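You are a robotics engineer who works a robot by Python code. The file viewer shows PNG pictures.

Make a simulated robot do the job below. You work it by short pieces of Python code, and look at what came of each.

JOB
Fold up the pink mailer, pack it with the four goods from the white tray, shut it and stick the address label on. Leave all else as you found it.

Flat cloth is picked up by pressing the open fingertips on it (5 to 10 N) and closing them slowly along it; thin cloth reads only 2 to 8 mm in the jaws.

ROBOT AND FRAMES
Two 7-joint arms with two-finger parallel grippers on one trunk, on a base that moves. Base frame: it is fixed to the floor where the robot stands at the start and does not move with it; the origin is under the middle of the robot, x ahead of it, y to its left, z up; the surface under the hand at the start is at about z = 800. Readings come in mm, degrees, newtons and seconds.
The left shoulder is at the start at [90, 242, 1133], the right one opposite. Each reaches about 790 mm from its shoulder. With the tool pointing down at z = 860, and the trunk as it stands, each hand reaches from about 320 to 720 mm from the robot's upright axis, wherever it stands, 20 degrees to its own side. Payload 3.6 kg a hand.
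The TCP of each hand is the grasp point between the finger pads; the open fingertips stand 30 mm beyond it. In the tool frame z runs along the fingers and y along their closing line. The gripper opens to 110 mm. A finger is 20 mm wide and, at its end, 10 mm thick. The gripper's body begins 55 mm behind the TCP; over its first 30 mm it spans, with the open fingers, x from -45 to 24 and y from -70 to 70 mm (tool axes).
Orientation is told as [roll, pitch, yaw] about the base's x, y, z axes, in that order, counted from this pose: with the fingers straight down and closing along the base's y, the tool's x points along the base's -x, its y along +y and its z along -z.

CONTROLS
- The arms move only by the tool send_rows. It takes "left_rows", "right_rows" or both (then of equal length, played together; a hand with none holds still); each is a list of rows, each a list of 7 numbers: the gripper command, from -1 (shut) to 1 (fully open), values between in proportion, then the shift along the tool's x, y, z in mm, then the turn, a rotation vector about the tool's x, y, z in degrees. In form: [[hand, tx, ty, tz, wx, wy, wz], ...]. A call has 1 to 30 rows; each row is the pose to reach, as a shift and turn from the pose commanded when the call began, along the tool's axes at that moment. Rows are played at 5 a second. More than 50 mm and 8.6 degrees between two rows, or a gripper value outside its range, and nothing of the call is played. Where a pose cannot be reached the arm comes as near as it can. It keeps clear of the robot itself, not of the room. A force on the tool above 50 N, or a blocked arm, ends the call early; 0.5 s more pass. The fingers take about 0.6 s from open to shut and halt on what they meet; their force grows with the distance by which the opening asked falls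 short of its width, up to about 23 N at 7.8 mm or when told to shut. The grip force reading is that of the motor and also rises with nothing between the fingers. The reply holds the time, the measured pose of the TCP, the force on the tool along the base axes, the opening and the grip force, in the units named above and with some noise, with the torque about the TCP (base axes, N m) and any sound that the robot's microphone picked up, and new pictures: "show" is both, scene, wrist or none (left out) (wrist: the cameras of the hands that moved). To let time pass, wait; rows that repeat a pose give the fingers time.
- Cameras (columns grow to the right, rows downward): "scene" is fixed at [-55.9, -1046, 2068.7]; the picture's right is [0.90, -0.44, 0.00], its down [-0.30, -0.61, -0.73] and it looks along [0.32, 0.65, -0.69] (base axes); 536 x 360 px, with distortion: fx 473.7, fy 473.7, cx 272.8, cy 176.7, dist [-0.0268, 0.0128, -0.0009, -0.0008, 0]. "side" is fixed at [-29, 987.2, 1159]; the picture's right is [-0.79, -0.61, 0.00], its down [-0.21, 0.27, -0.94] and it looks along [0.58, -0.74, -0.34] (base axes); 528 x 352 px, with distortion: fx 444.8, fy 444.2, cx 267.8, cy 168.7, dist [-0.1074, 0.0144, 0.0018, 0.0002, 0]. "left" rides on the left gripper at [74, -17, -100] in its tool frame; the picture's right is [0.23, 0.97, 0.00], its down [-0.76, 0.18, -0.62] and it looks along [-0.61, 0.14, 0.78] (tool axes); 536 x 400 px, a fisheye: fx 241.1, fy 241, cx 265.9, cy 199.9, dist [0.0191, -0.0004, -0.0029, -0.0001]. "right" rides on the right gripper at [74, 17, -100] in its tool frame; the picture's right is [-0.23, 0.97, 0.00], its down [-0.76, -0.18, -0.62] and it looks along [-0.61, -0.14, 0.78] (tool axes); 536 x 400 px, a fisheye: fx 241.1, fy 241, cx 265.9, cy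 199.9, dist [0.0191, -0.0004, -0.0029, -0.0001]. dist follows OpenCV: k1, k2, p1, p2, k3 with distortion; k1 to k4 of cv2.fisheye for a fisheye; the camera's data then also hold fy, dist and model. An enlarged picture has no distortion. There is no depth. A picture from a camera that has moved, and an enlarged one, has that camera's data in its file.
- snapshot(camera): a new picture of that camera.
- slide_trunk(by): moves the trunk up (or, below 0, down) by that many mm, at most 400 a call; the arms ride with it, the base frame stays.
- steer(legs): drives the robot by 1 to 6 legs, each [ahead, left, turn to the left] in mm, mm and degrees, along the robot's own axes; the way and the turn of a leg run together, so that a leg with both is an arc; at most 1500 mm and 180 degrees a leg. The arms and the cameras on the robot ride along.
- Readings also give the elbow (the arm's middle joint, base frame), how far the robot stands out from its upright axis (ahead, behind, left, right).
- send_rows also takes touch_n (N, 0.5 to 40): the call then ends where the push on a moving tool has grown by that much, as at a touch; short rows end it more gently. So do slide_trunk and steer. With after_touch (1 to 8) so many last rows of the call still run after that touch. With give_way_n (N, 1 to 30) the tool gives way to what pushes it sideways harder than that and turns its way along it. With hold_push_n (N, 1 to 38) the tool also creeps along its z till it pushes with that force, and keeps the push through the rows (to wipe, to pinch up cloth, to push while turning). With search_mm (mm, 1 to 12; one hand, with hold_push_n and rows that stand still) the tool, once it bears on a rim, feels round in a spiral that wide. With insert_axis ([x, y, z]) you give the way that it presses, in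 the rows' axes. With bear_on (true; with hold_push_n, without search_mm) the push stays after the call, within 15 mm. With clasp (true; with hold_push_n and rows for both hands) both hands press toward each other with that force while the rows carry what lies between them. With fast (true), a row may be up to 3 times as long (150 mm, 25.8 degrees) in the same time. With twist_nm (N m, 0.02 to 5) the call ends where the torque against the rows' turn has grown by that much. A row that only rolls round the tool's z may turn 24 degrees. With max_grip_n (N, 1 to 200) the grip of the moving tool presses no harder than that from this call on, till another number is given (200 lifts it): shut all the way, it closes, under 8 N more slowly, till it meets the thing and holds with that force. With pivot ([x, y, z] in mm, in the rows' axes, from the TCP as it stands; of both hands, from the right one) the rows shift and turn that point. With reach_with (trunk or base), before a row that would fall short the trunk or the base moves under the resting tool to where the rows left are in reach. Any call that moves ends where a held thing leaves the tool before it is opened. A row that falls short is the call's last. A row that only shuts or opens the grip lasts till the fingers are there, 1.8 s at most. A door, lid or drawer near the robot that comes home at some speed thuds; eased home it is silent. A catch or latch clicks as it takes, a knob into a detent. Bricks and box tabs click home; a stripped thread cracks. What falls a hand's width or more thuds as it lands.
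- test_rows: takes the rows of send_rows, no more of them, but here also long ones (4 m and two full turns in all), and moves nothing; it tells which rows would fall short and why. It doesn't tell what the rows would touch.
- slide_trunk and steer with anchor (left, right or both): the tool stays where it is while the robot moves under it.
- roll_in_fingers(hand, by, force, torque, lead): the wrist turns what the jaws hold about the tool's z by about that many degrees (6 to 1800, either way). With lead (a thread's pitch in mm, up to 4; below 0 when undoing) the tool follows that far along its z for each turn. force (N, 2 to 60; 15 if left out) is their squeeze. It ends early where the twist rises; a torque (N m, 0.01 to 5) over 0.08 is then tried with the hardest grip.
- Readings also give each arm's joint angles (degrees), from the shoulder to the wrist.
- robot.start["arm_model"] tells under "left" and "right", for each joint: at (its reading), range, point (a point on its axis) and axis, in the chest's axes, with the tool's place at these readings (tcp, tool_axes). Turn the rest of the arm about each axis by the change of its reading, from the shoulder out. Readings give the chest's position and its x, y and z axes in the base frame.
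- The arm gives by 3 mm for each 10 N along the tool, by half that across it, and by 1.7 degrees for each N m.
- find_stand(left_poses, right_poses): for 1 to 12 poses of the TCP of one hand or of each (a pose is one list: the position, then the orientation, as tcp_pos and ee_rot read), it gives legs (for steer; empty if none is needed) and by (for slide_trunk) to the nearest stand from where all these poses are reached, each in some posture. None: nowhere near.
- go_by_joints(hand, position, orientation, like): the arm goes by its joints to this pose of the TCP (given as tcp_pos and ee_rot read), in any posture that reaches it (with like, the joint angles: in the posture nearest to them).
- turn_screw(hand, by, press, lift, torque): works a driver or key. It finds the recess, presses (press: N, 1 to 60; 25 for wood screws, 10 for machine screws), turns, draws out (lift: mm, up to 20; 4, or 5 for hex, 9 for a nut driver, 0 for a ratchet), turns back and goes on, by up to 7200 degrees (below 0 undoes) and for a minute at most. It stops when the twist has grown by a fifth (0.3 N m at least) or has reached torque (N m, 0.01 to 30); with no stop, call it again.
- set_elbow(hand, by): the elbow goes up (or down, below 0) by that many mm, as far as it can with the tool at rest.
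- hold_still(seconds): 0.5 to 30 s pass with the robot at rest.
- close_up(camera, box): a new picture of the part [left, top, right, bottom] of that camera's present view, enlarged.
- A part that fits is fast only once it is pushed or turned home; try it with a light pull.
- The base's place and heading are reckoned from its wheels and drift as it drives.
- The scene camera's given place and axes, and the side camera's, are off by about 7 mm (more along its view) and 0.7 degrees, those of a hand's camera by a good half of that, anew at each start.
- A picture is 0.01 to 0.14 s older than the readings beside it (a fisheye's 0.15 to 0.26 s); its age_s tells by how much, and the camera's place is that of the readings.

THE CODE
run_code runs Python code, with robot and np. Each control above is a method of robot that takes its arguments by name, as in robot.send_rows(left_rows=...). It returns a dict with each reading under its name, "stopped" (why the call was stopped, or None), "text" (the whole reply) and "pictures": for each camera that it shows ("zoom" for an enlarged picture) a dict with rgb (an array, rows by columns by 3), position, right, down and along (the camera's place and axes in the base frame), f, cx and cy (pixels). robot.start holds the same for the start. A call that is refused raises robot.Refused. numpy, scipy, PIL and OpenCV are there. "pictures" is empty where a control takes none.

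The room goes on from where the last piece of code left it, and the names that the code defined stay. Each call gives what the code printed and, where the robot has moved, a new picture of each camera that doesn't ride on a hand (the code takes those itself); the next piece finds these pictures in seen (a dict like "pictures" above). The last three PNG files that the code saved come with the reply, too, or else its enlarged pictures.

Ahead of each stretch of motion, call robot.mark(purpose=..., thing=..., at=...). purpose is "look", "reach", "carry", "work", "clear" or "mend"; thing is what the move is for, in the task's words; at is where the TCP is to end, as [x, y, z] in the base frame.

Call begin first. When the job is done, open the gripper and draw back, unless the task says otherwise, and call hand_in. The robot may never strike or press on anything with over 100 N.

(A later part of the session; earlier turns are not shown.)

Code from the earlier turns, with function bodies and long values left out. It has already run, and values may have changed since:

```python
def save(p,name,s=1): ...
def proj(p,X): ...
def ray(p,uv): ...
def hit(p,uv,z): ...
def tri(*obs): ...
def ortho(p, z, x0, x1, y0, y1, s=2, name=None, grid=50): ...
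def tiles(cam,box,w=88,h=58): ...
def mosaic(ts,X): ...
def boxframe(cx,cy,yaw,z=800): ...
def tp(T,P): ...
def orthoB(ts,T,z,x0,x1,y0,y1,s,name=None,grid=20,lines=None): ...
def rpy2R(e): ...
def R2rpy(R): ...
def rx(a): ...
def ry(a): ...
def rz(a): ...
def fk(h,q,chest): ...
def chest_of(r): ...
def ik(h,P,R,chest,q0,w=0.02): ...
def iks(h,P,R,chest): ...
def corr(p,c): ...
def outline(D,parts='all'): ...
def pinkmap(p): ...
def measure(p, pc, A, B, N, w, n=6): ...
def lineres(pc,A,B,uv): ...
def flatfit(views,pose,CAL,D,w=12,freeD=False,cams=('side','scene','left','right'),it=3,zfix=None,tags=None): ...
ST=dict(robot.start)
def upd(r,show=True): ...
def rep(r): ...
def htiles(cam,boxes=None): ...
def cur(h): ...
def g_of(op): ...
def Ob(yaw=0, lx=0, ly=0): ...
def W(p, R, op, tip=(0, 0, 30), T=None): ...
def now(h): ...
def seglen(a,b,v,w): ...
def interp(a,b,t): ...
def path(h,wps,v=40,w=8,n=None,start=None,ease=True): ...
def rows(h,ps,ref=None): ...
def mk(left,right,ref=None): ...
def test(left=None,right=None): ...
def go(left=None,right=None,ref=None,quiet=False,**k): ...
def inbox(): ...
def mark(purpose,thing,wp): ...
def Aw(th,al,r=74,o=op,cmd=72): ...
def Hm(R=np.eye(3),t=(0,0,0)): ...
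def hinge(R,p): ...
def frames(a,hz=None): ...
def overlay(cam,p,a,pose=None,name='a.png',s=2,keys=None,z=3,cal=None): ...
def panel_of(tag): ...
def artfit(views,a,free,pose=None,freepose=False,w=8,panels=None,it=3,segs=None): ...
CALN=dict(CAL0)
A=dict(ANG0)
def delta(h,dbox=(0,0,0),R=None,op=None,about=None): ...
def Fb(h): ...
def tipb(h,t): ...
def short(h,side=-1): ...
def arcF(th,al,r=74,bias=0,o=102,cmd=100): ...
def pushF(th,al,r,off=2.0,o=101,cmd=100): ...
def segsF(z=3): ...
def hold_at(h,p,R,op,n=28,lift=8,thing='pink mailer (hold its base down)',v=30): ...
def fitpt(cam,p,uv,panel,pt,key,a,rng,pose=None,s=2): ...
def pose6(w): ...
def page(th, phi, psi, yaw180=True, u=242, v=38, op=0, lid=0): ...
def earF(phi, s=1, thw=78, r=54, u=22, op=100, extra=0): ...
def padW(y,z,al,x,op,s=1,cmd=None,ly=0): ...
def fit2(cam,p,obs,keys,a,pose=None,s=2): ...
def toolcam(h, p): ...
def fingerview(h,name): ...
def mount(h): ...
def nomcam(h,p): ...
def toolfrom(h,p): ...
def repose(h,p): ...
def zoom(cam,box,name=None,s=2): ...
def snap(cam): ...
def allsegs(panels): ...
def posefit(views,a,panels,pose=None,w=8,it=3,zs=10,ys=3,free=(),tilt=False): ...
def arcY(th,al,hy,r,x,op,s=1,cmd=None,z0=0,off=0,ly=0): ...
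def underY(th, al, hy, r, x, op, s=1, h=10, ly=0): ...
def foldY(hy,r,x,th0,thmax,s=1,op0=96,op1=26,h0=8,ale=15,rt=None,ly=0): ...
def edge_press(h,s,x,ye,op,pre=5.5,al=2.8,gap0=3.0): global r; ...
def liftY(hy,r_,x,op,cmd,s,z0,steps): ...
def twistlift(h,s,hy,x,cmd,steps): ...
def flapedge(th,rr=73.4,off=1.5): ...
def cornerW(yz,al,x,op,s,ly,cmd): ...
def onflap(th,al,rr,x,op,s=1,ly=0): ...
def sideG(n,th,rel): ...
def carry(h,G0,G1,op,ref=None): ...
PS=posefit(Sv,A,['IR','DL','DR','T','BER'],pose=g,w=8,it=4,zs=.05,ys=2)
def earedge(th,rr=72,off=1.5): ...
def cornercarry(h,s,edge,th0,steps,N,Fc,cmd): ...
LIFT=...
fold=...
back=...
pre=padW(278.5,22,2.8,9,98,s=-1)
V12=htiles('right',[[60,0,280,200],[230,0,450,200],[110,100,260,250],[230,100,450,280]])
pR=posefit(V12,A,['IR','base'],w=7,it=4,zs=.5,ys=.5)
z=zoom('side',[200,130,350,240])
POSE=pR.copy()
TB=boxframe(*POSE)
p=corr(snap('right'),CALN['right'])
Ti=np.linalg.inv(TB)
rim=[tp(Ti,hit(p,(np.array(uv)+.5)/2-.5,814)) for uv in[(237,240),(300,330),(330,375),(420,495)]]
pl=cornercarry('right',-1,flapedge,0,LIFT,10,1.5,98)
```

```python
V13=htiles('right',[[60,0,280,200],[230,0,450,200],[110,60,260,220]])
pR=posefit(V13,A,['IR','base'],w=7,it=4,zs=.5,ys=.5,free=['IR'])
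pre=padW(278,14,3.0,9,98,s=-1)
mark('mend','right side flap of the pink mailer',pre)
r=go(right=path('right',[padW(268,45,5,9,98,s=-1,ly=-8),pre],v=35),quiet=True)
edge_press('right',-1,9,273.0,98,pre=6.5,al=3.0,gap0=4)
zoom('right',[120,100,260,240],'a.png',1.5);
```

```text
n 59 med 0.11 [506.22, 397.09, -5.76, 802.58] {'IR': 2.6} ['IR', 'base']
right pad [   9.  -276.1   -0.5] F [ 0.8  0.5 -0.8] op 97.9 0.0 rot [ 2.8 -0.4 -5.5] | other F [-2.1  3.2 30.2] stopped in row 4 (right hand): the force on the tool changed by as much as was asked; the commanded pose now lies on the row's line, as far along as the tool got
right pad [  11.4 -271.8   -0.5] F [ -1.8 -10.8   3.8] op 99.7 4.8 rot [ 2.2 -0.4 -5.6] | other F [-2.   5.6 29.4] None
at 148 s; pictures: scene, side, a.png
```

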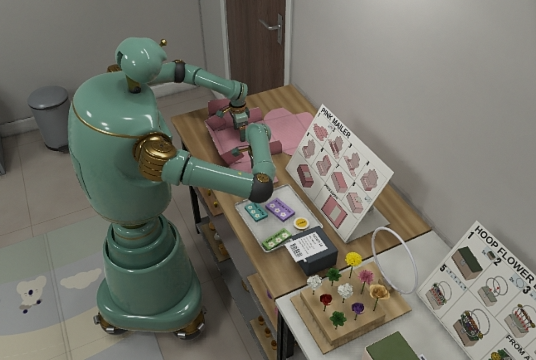

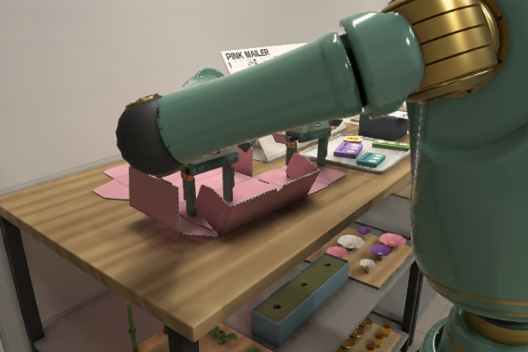

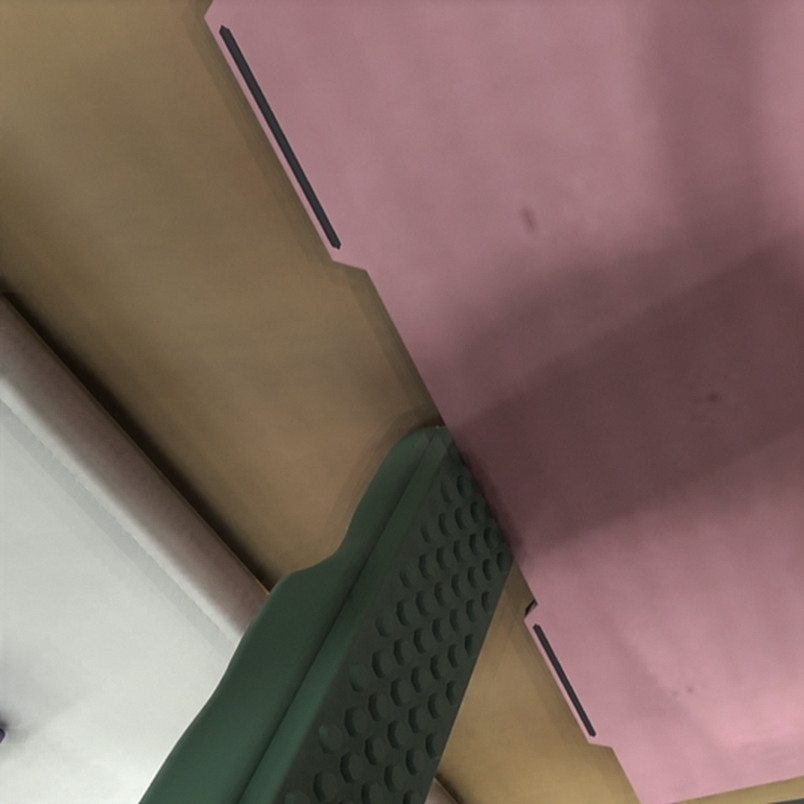

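```python
pl=cornercarry('right',-1,flapedge,1,[(2,2.2,0,1),(5,2.4,0,1),(8,2.5,-3,1),(11,2.5,-8,1),(14,3,-13,1),(18,3.5,-16,1),(24,5,-16,1)],11,1.5,98)
mark('work','right side flap of the pink mailer',pl[-1])
r=go(right=pl,quiet=True); short('right',-1)
zoom('right',[120,100,260,240],'a.png',1.5);
```

```text
right pad [  10.6 -263.6   33.7] F [ 1.2 -4.8  1.1] op 98.6 2.3 rot [  5.  -16.2  -5.8] | other F [-2.7  4.3 30.6] None
at 150 s; pictures: scene, side, a.png
```

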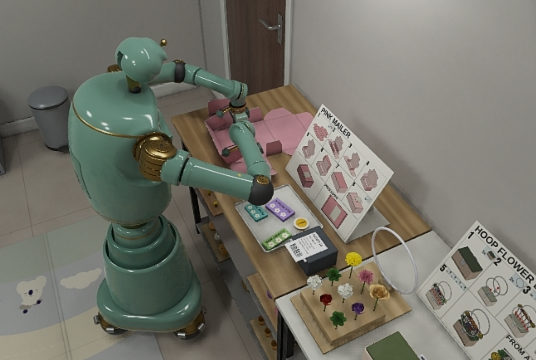

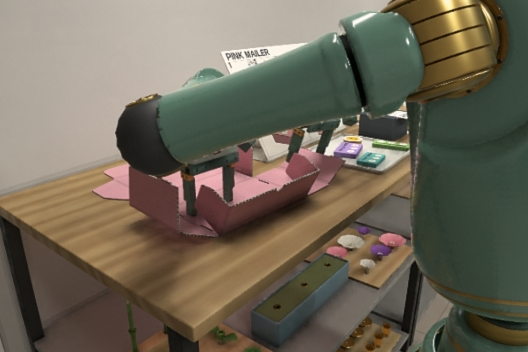

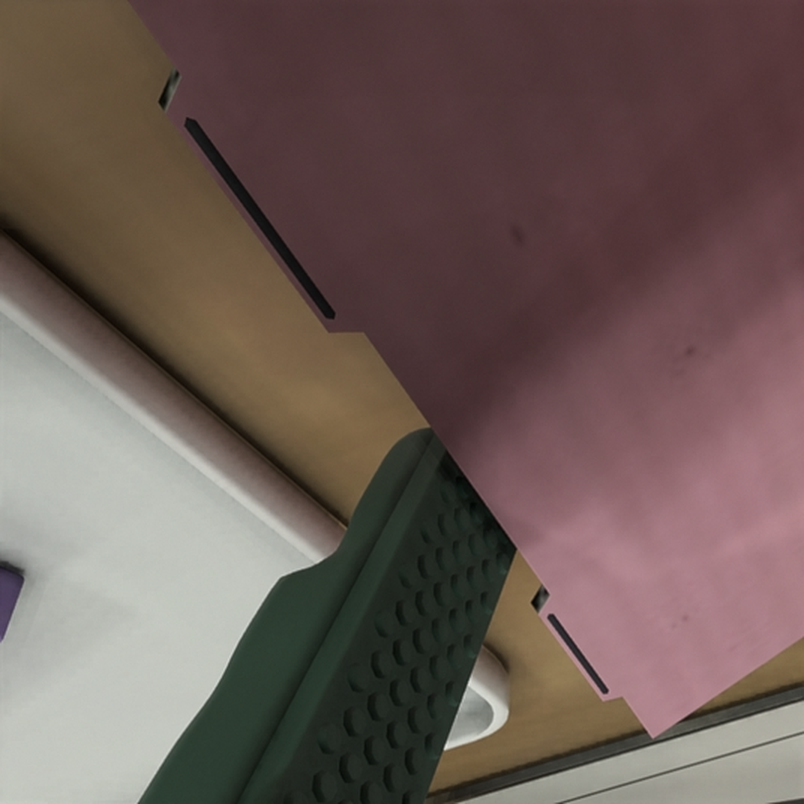

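```python
pl=[]
for t,a,rr,l in[(29,10,70.5,-14),(35,15,69.5,-11),(42,20,68,-8),(50,23,66,-5),(59,23,63,-2),(70,21,61,0),(83,19,60,0)]:
    pl.append(cornerW(flapedge(t,rr),a,0,98.5,-1,l,98))
r=go(right=pl,quiet=True); short('right',-1)
zoom('right',[90,40,330,280],'a.png',1.5);
```

```text
right pad [   8.4 -206.2   63.7] F [ 0.1 -3.4  0.5] op 98.3 0.5 rot [19.5  0.4 -5.4] | other F [-1.1  3.5 30.1] None
at 152 s; pictures: scene, side, a.png
```

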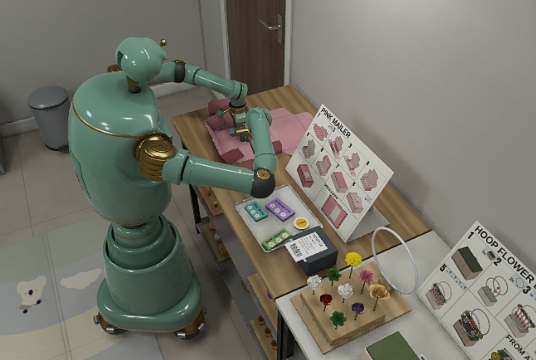

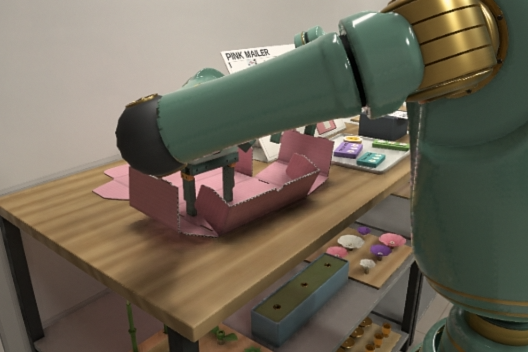

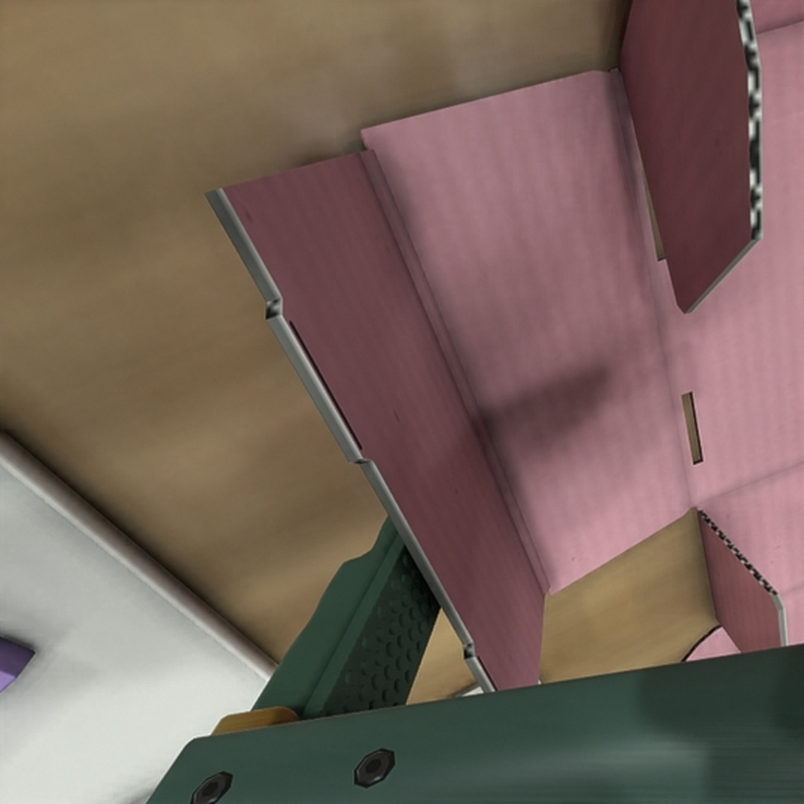

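```python
pl=[onflap(t,a,rr,9,o,s=-1) for t,a,rr,o in[(96,18,58,98),(109,17,57,92),(122,16,57,78),(134,16,57,60),(145,16,58,45),(155,16,58,34),(163,16,58,30)]]
r=go(right=pl,quiet=True); short('right',-1)
zoom('right',[150,40,370,260],'a.png',1.2)
pl=[onflap(t,a,rr,9,30,s=-1) for t,a,rr in[(150,14,58),(130,10,54),(110,6,48),(92,2,40)]]+[W((9,-198.5,36),Ob(),26)]
r=go(right=path('right',pl,v=22),quiet=True); short('right',-1)
zoom('right',[150,40,370,260],'b.png',1.2);
```

```text
right pad [   9.9 -138.9   27.5] F [0.4 0.  1.2] op 29.8 0.1 rot [16.1  0.  -5.3] | other F [-1.7  1.7 30.3] None
right pad [   7.8 -212.7   34.2] F [-0.4 -0.1 -0.3] op 26.2 0.7 rot [-0.1 -0.1 -5.8] | other F [-1.8  3.6 30.2] None
at 155 s; pictures: scene, side, a.png, b.png
```

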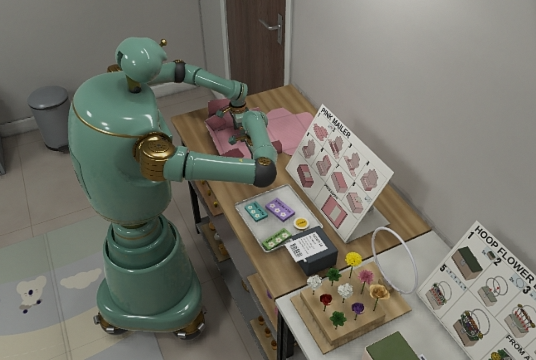

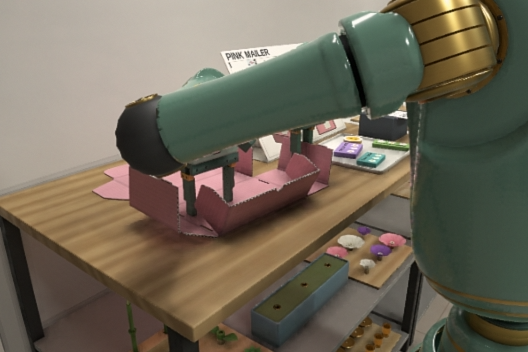

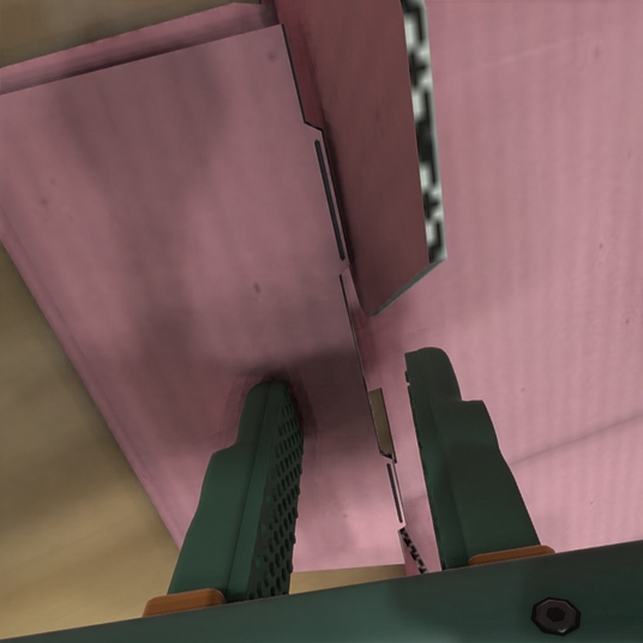

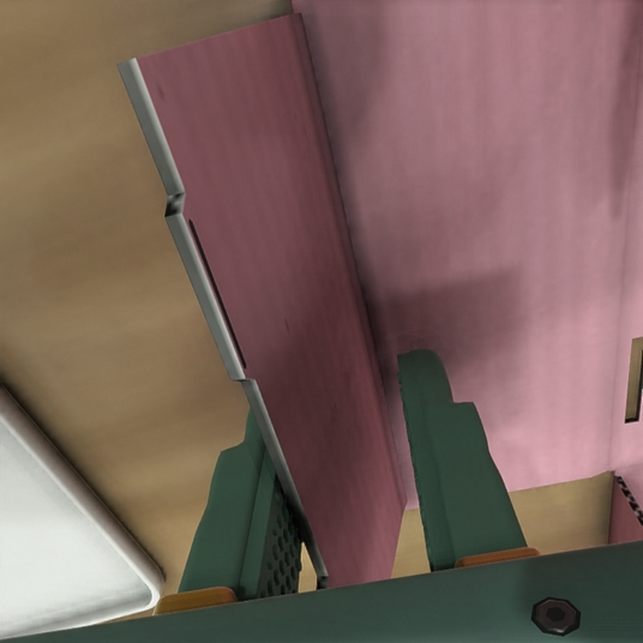

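```python
w=W((8,-199,35),Ob(),0)
r=go(right=[w,w],quiet=True); short('right',-1)
G0=sideG('R',0,90); ref=cur('right'); F=Fb('right'); sh=TB[:3,:3]@np.array([0,F[1]*.4,F[2]*.3+.7])
up=[carry('right',G0,sideG('R',t,90+l-t),0,ref) for t,l in[(4,2),(12,6),(22,10),(33,14),(44,17),(54,19),(64,20),(72,20)]]
up=[(p+sh,R,o) for p,R,o in up]
t_=test(right=up); assert 'every row' in t_['text']
mark('work','right side wall of the pink mailer',up[-1])
r=go(right=up,quiet=True); short('right',-1)
r=upd(robot.hold_still(seconds=2),False)
dn=[carry('right',G0,sideG('R',t,90+l-t),o,ref) for t,l,o in[(62,20,0),(50,18,0),(38,16,0),(35,14,28)]]
dn=[(p+sh,R,o) for p,R,o in dn]
out=(dn[-1][0]-dn[-1][1][:,2]*58,dn[-1][1],45)
mark('clear','right side wall of the pink mailer',out)
r=go(right=dn,quiet=True); r=go(right=path('right',[out],v=30),quiet=True); short('right',-1)
A.update(SR=31,SpR=35,IR=35,BER=87)
z=zoom('side',[200,110,350,240]); overlay('side',z,A,pose=PS,name='c.png',keys=['base','F','FER','BER','SR','IR']);
```

```text
right pad [   7.8 -196.9   36.6] F [ 0.   5.1 -0.1] op 2.6 23.2 rot [ 0.8 -0.2 -5.6] | other F [-1.2  1.5 31.1] None
TEST every row is in reach
right pad [   7.6 -130.3  105.1] F [-2.5  0.2 -5.9] op 2.1 23.0 rot [-19.9   0.6  -5.8] | other F [-2.   2.1 29.9] None
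right pad [   8.  -180.   142.5] F [-0.5  0.3 -0.1] op 45.6 0.1 rot [-13.1   0.   -5.5] | other F [-0.6  1.3 29.9] None
at 162 s; pictures: scene, side, c.png
```

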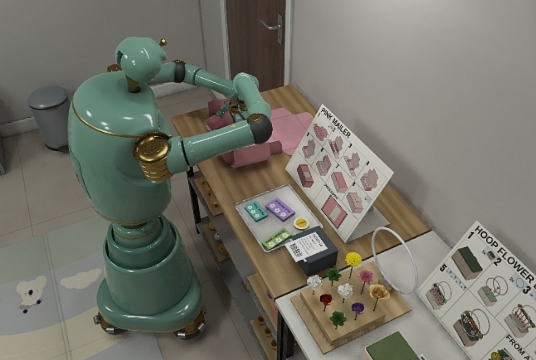

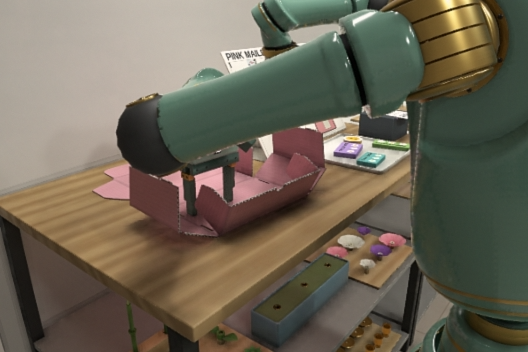

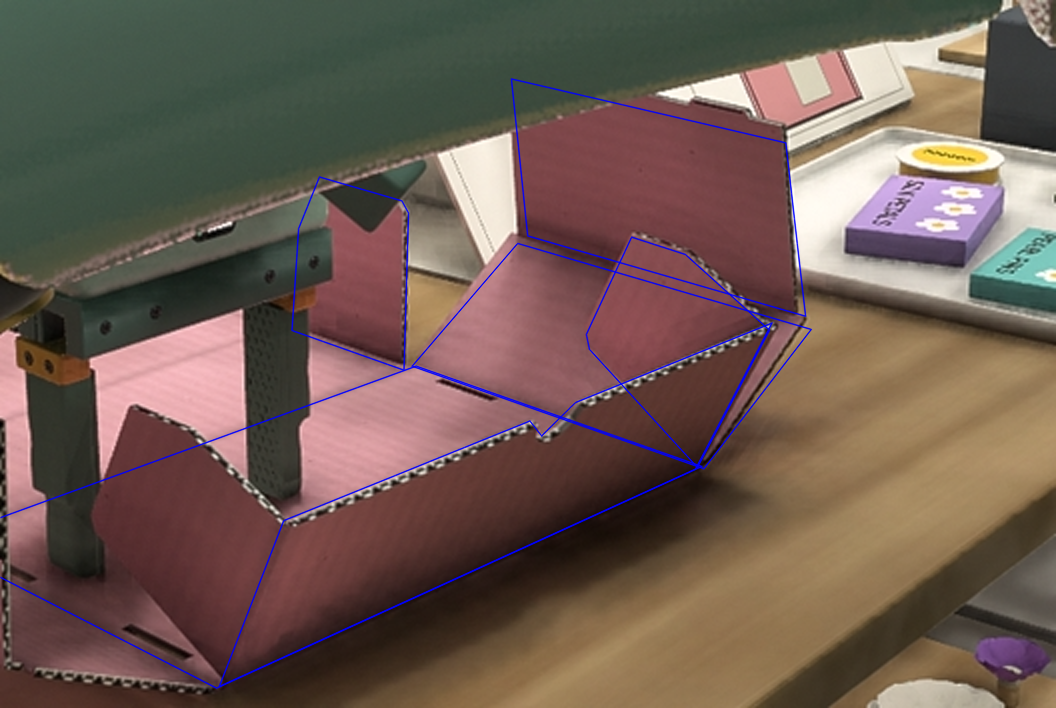

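```python
A.update(SR=35,SpR=31.5,IR=31.5)
def farW(x,z,ly,op=110,y=-118.5,cmd=None): return W((x,y,z),Ob(90,0,ly),op if cmd is None else cmd,(0,-op/2,30))
def earpt(th,v,sg=1):
    u=72.3-3.3*v/46.7; t=np.radians(th); return np.array([sg*(76+u*np.cos(t)-v*np.sin(t)),1.5+u*np.sin(t)+v*np.cos(t)])
r0=farW(154,35,0)
pr=path('right',[W((60,-140,135),Ob(45,-4,0),85),farW(156,98,0),r0],v=38)
h2=W((-15,25,14),Ob(),110)
pl=[delta('left',(0,0,16))]+path('left',[h2],v=20,start=delta('left',(0,0,16)))
test(left=pl,right=pr)
mark('reach','back wall of the pink mailer (by its ear)',r0)
r=go(left=pl,right=pr,quiet=True); inbox()
mark('work','pink mailer (hold its base down)',W((-15,25,3),Ob(),110))
r=go(left=[W((-15,25,2),Ob(),110)]*2,hold_push_n=34,bear_on=True)
V14=htiles('right',[[60,0,280,200],[230,0,450,200],[110,100,260,250],[230,100,450,280]])
pR=posefit(V14,A,['DR','T','base'],w=7,it=4,zs=.5,ys=.3)
overlay('right',snap('right'),A,pose=pR,name='a.png',s=2,keys=['base','SR','BER','B','DR']);
```

```text
TEST every row is in reach
  tips in box: ('l', array([-15.3,  27.9,   2.2])) ('r', array([  98.8, -116.2,   36. ]))
l [492.  420.  833.5] [-0.1 -0.2 -5.4] F [-1.3  7.9 31.4] T [0.18, 0.18, 0.03] op 110.3 0.0 q [  79   33  -81  105  106 -111  101]
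r [591.2 267.5 867. ] [-0.1 -0.1 84.5] F [-0.1  0.5 -0.8] T [-0.01, 0.0, -0.02] op 110.2 0.0 q [  79    6  -65   69  103 -125   14]
clock: 167.2 |left joints allow a turn about the tool's z of: [280.0, -80.0]
  tips in box: ('l', array([-14.9,  26.2,   2.8])) ('r', array([  98.5, -115.9,   36.3]))
n 45 med 0.06 [506.42, 392.17, -5.34, 800.7] {} ['DR', 'T', 'base']
at 167 s; pictures: scene, side, a.png
```

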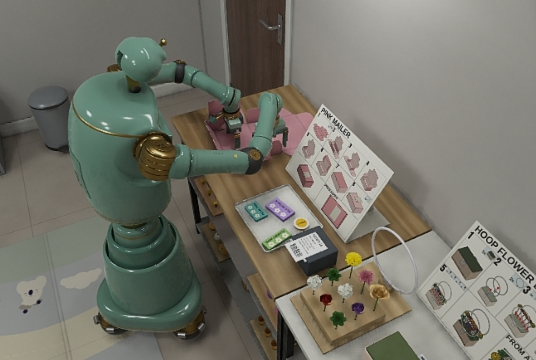

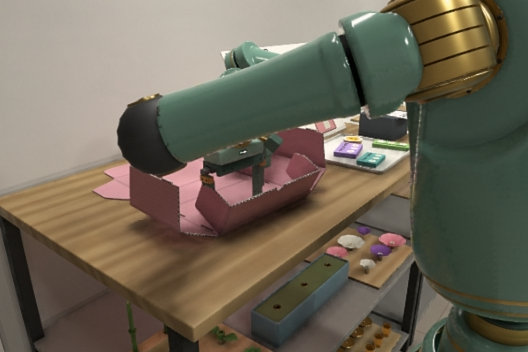

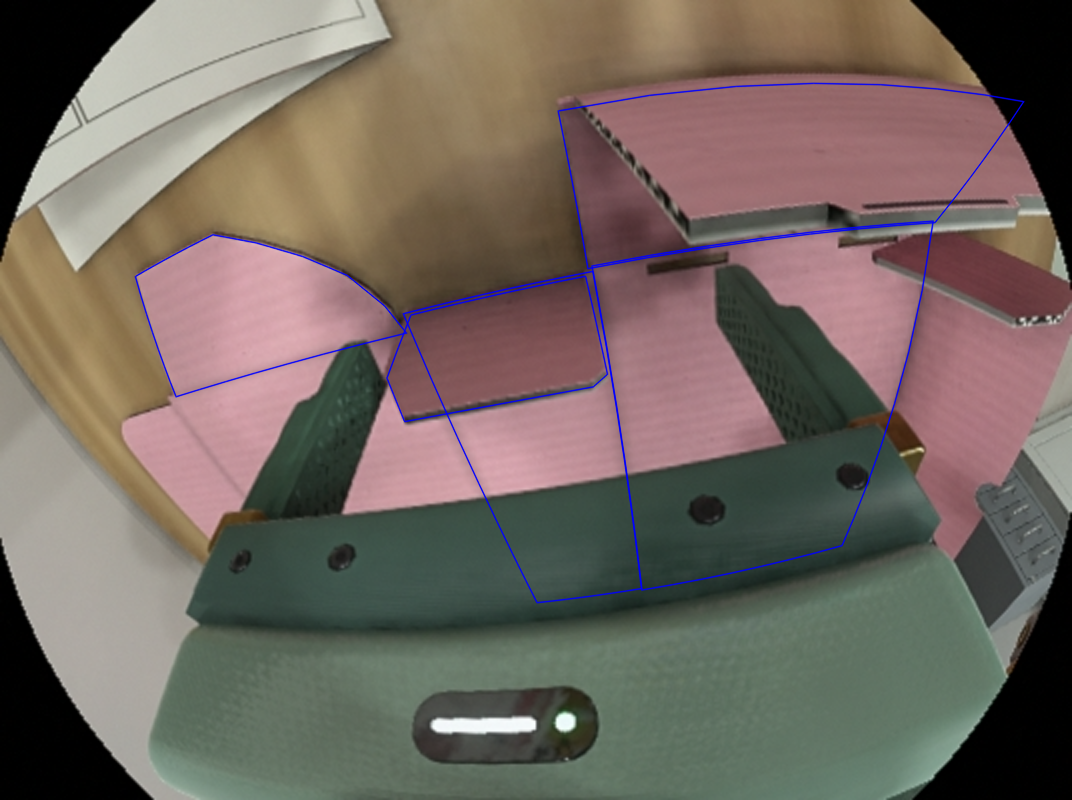

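```python
POSE=pR.copy(); POSE[3]=800.7; TB=boxframe(*POSE)
pl=[farW(147,34,0,y=-118)]+[farW(*earpt(t,32),l,y=-118) for t,l in[(4,0),(9,0),(15,0),(21,0),(28,0),(35,1),(42,2)]]
rest=[farW(*earpt(t,33),l,y=-118) for t,l in[(50,3),(58,5),(66,6),(74,7),(80,8),(85,8)]]
test(right=pl+rest)
mark('work','back wall of the pink mailer',rest[-1])
r=go(right=pl,quiet=True); short('right',-1)
A['B']=38
overlay('right',zoom('right',[100,60,340,280]),A,name='a.png',s=1.5,keys=['base','BER','B','DR']);
```

```text
TEST every row is in reach
right pad [ 109.8 -119.5   75.4] F [6.5 0.9 5.9] op 110.2 0.5 rot [ 0.9  0.1 84.5] | other F [-3.9  7.1 33.4] None
at 169 s; pictures: scene, side, a.png
```

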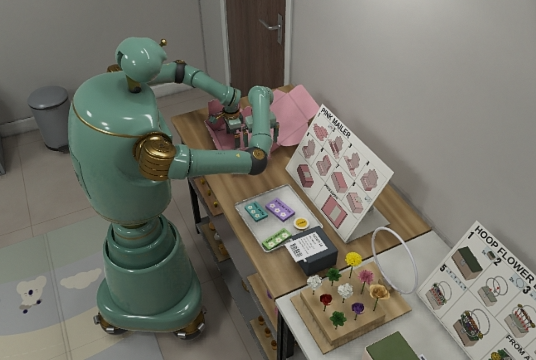

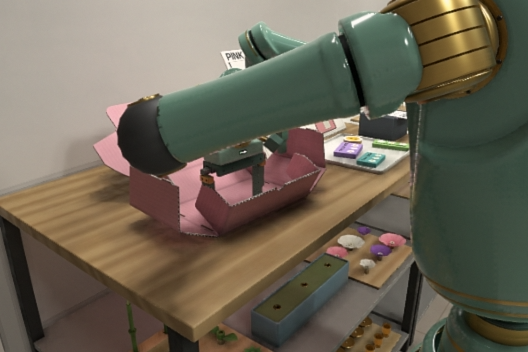

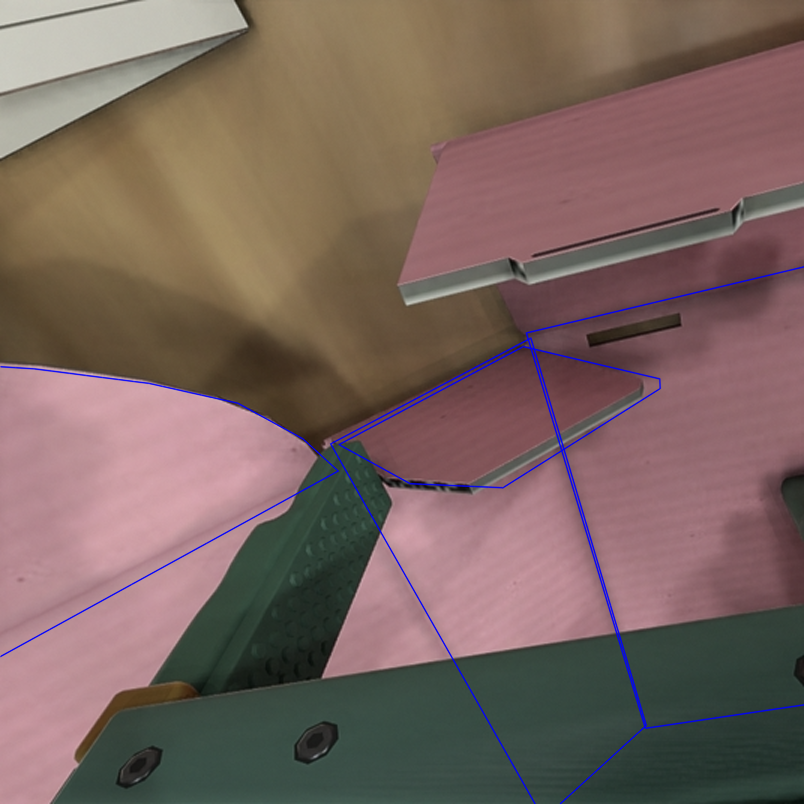

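```python
p0=tipb('right',(0,-55,30)); e0=p0[[0,2]]-earpt(33,42); print(e0); F0=np.array([6.5,5.9]); C=np.array([.5,.3])
pl=[]
for t,l,N in[(39,2,8.5),(46,3,8),(53,4,7.5),(60,5,7),(67,6,6.5),(74,7,6),(80,8,6),(84,8,6)]:
    F=N*np.array([np.cos(np.radians(t+9)),np.sin(np.radians(t+9))]); q=earpt(t,42)+e0-C*(F-F0); pl.append(farW(q[0],q[1],l,y=-119))
r=go(right=pl,quiet=True); short('right',-1); print(tipb('right',(0,55,30)))
A['B']=84
overlay('right',zoom('right',[100,40,440,300]),A,name='a.png',s=2,keys=['base','BER','B','FER','F']);
z=zoom('side',[130,70,340,250]); overlay('side',z,A,pose=PS,name='c.png',keys=['base','F','FER','BER','B','Lid','BEL','DL']);
```

```text
[-1.5  1. ]
right pad [  41.1 -120.5   76.1] F [1.5 0.  4.6] op 110.2 0.1 rot [ 8.5 -0.2 84.8] | other F [-3.6  8.6 31.4] None
[ -67.8 -120.8   92.4]
at 171 s; pictures: scene, side, a.png, c.png
```

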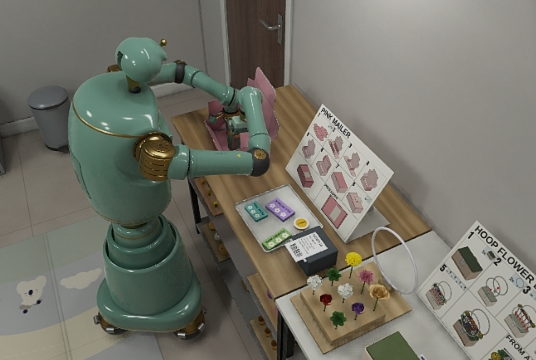

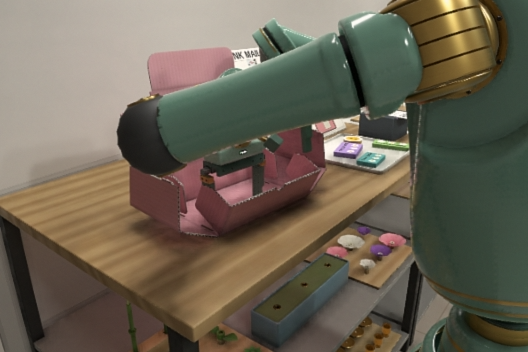

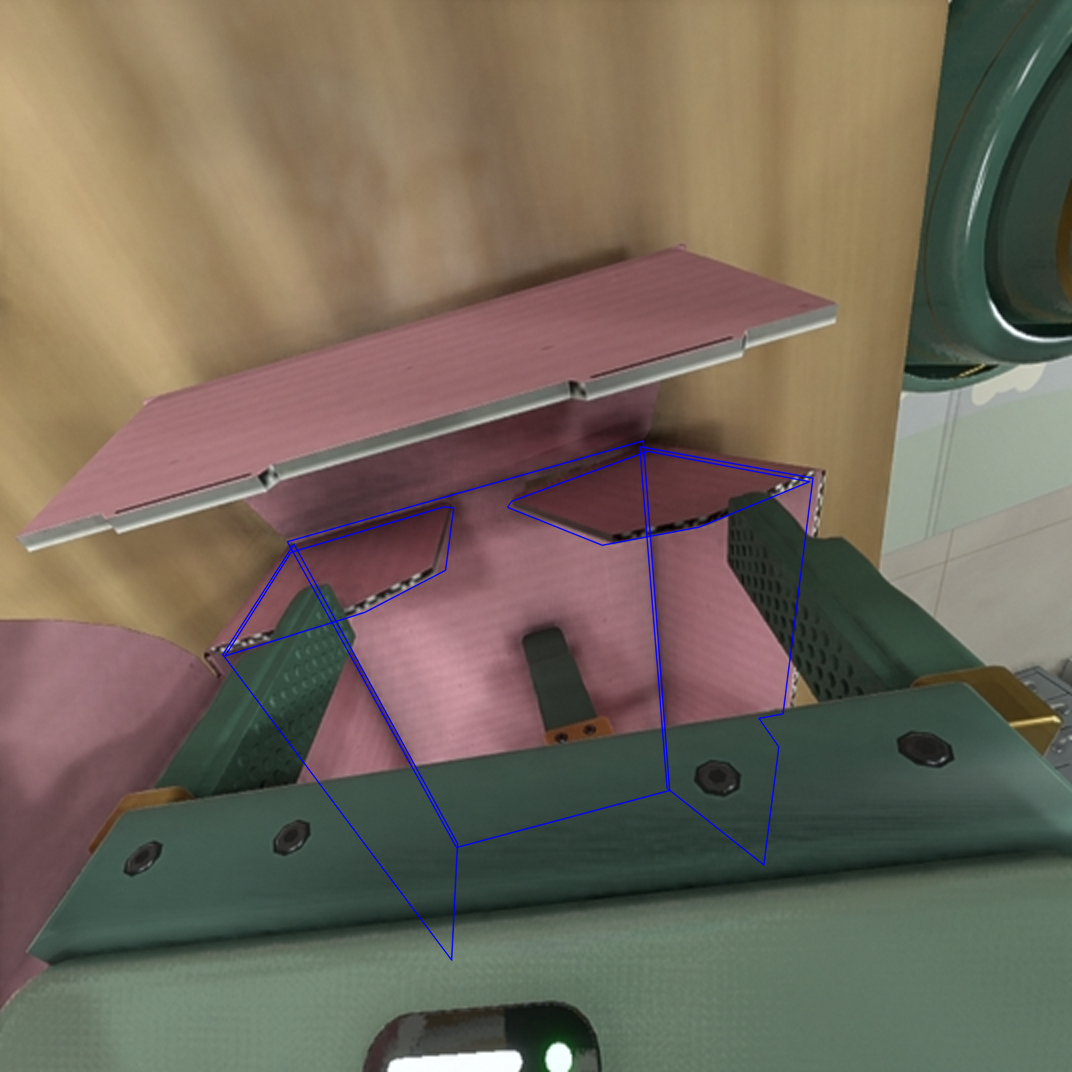

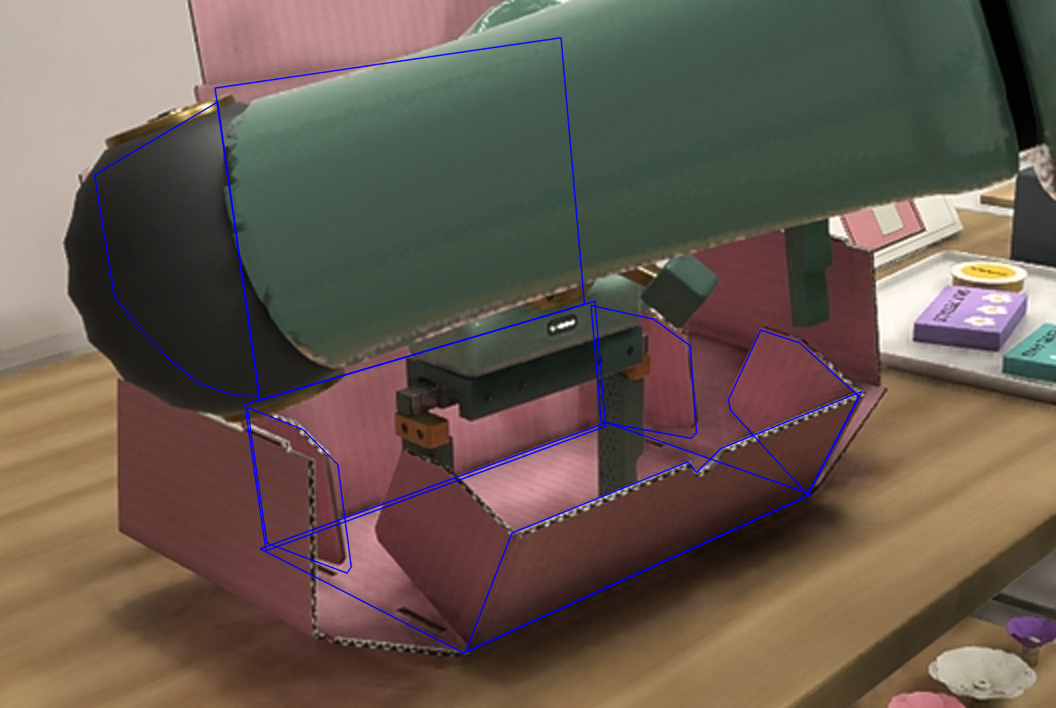

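```python
def twoW(far,near,y):
    d=np.array(far)-np.array(near); op=np.linalg.norm(d); ly=-np.degrees(np.arctan2(d[1],d[0]))
    return farW(far[0],far[1],ly,op=min(op,110),y=y)
f0=tipb('right',(0,-55,30))[[0,2]]; eb=f0-earpt(81,44); print(eb, earpt(64,43,-1))
pl=[twoW(f0,[-68,86.5],-120.5)]
for i,(tf,tb) in enumerate([(64,81.3),(67.5,82.4),(71,83.5),(74.5,84.6),(78,85.7),(81.5,86.8),(85,87.9),(88.5,89)]):
    pl.append(twoW(earpt(tb,44)+eb,earpt(tf,43,-1)+[0,eb[1]*.5],-120.5+2.5*i/7))
test(right=pl)
mark('work','front and back walls of the pink mailer',pl[-1])
r=go(right=pl,quiet=True); short('right',-1); print(tipb('right',(0,ST['right_opening']/2,30)))
A['B']=89; A['F']=88; A['FER']=87; A['BER']=89
overlay('right',zoom('right',[100,40,440,300]),A,name='a.png',s=2,keys=['base','BER','B','FER','F']);
z=zoom('side',[150,150,340,250]); overlay('side',z,A,pose=PS,name='c.png',keys=['base','F','FER','FEL','BER','B','BEL']);
```

```text
[-2.3 -0.6] [-67.7  82.6]
TEST every row is in reach
right pad [  29.9 -118.6   75.5] F [ 0.3 -1.1 13.8] op 64.8 0.0 rot [ 1.   0.3 84.6] | other F [-2.4  8.5 34. ] None
[ -34.9 -118.5   76.7]
at 174 s; pictures: scene, side, a.png, c.png
```

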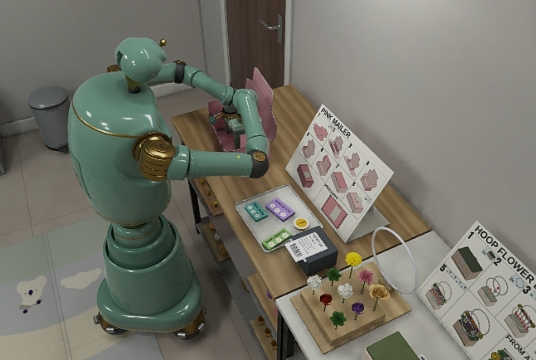

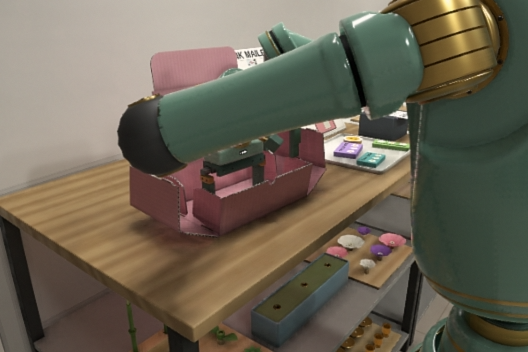

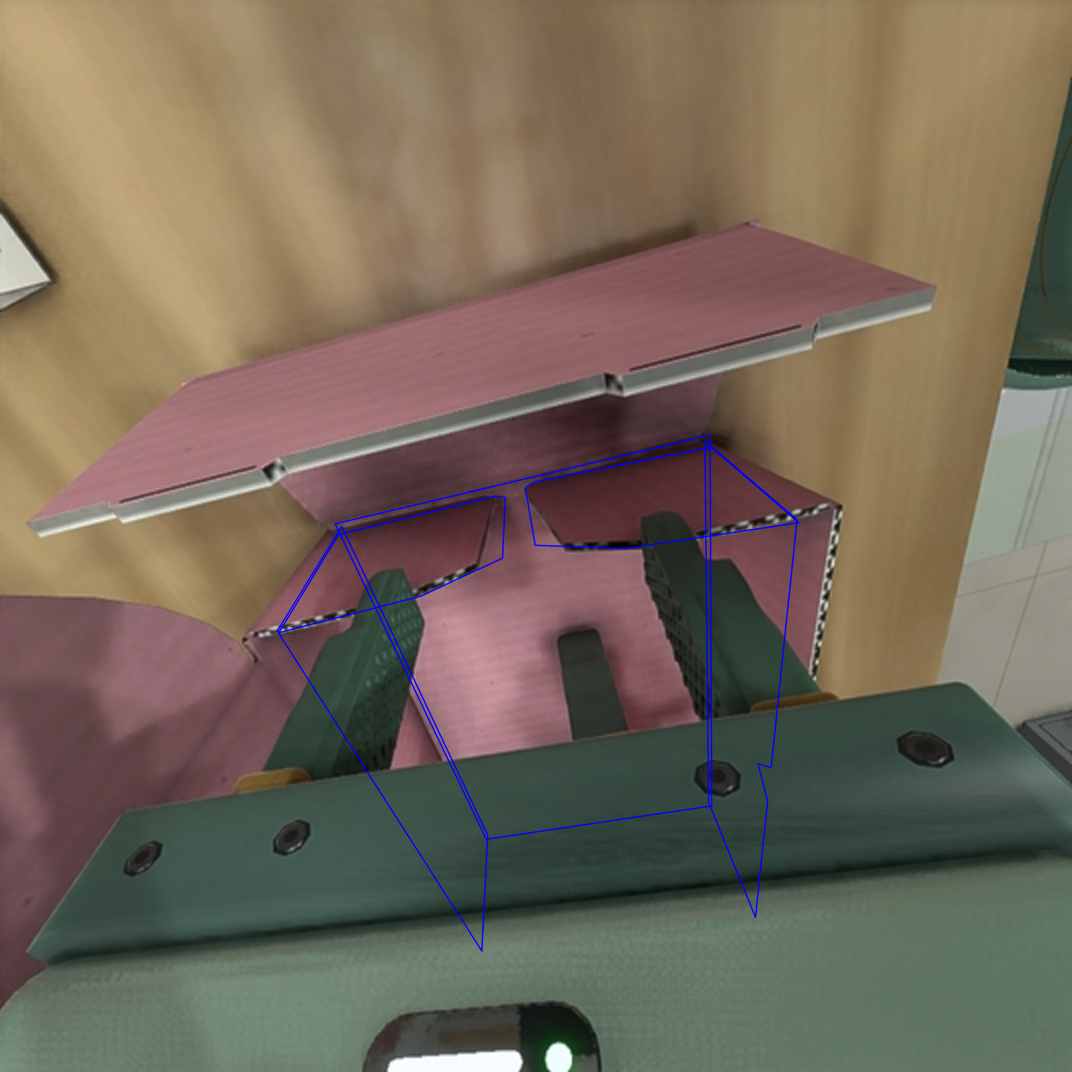

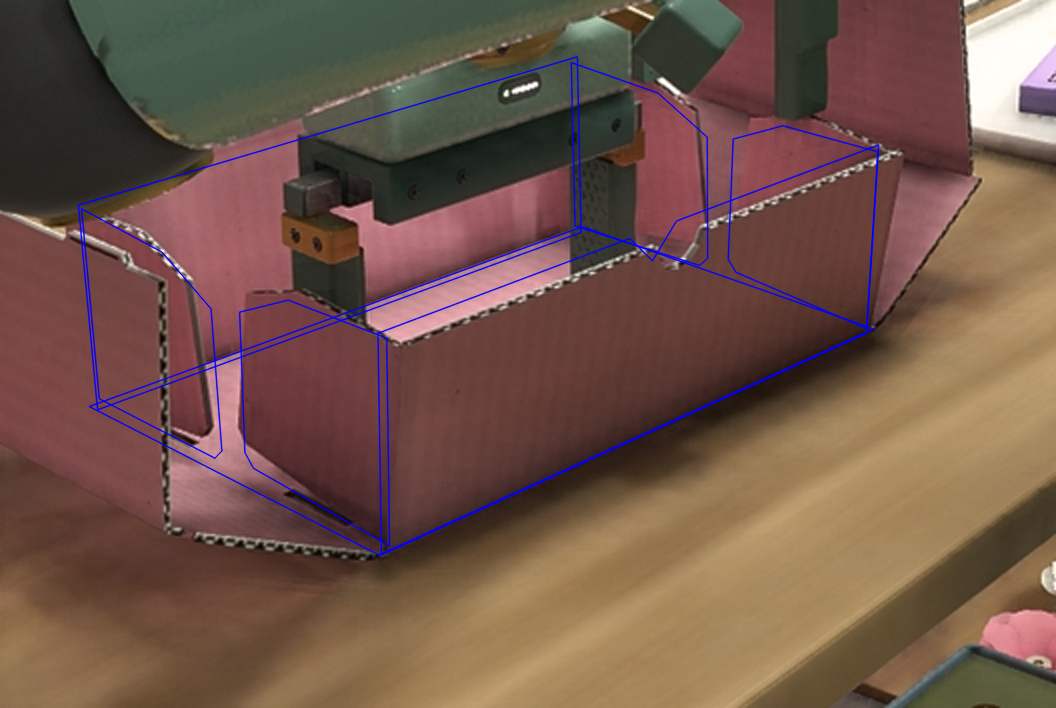

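```python
print(ST['right_ft_force'],ST['right_ft_torque'],TB[:3,:3].T@np.array(ST['right_ft_torque']))
A['B']=82; A['F']=82
p=zoom('right',[170,130,350,240]); overlay('right',p,A,name='a.png',s=2,keys=['base','BER','FER']); save(p,'b.png',2)
save(snap('left'),'c.png',2)
```

```text
[0.2, -1.1, 13.8] [-0.06, -0.07, -0.04] [-0.1 -0.1 -0. ]
at 174 s; pictures: a.png, b.png, c.png
```

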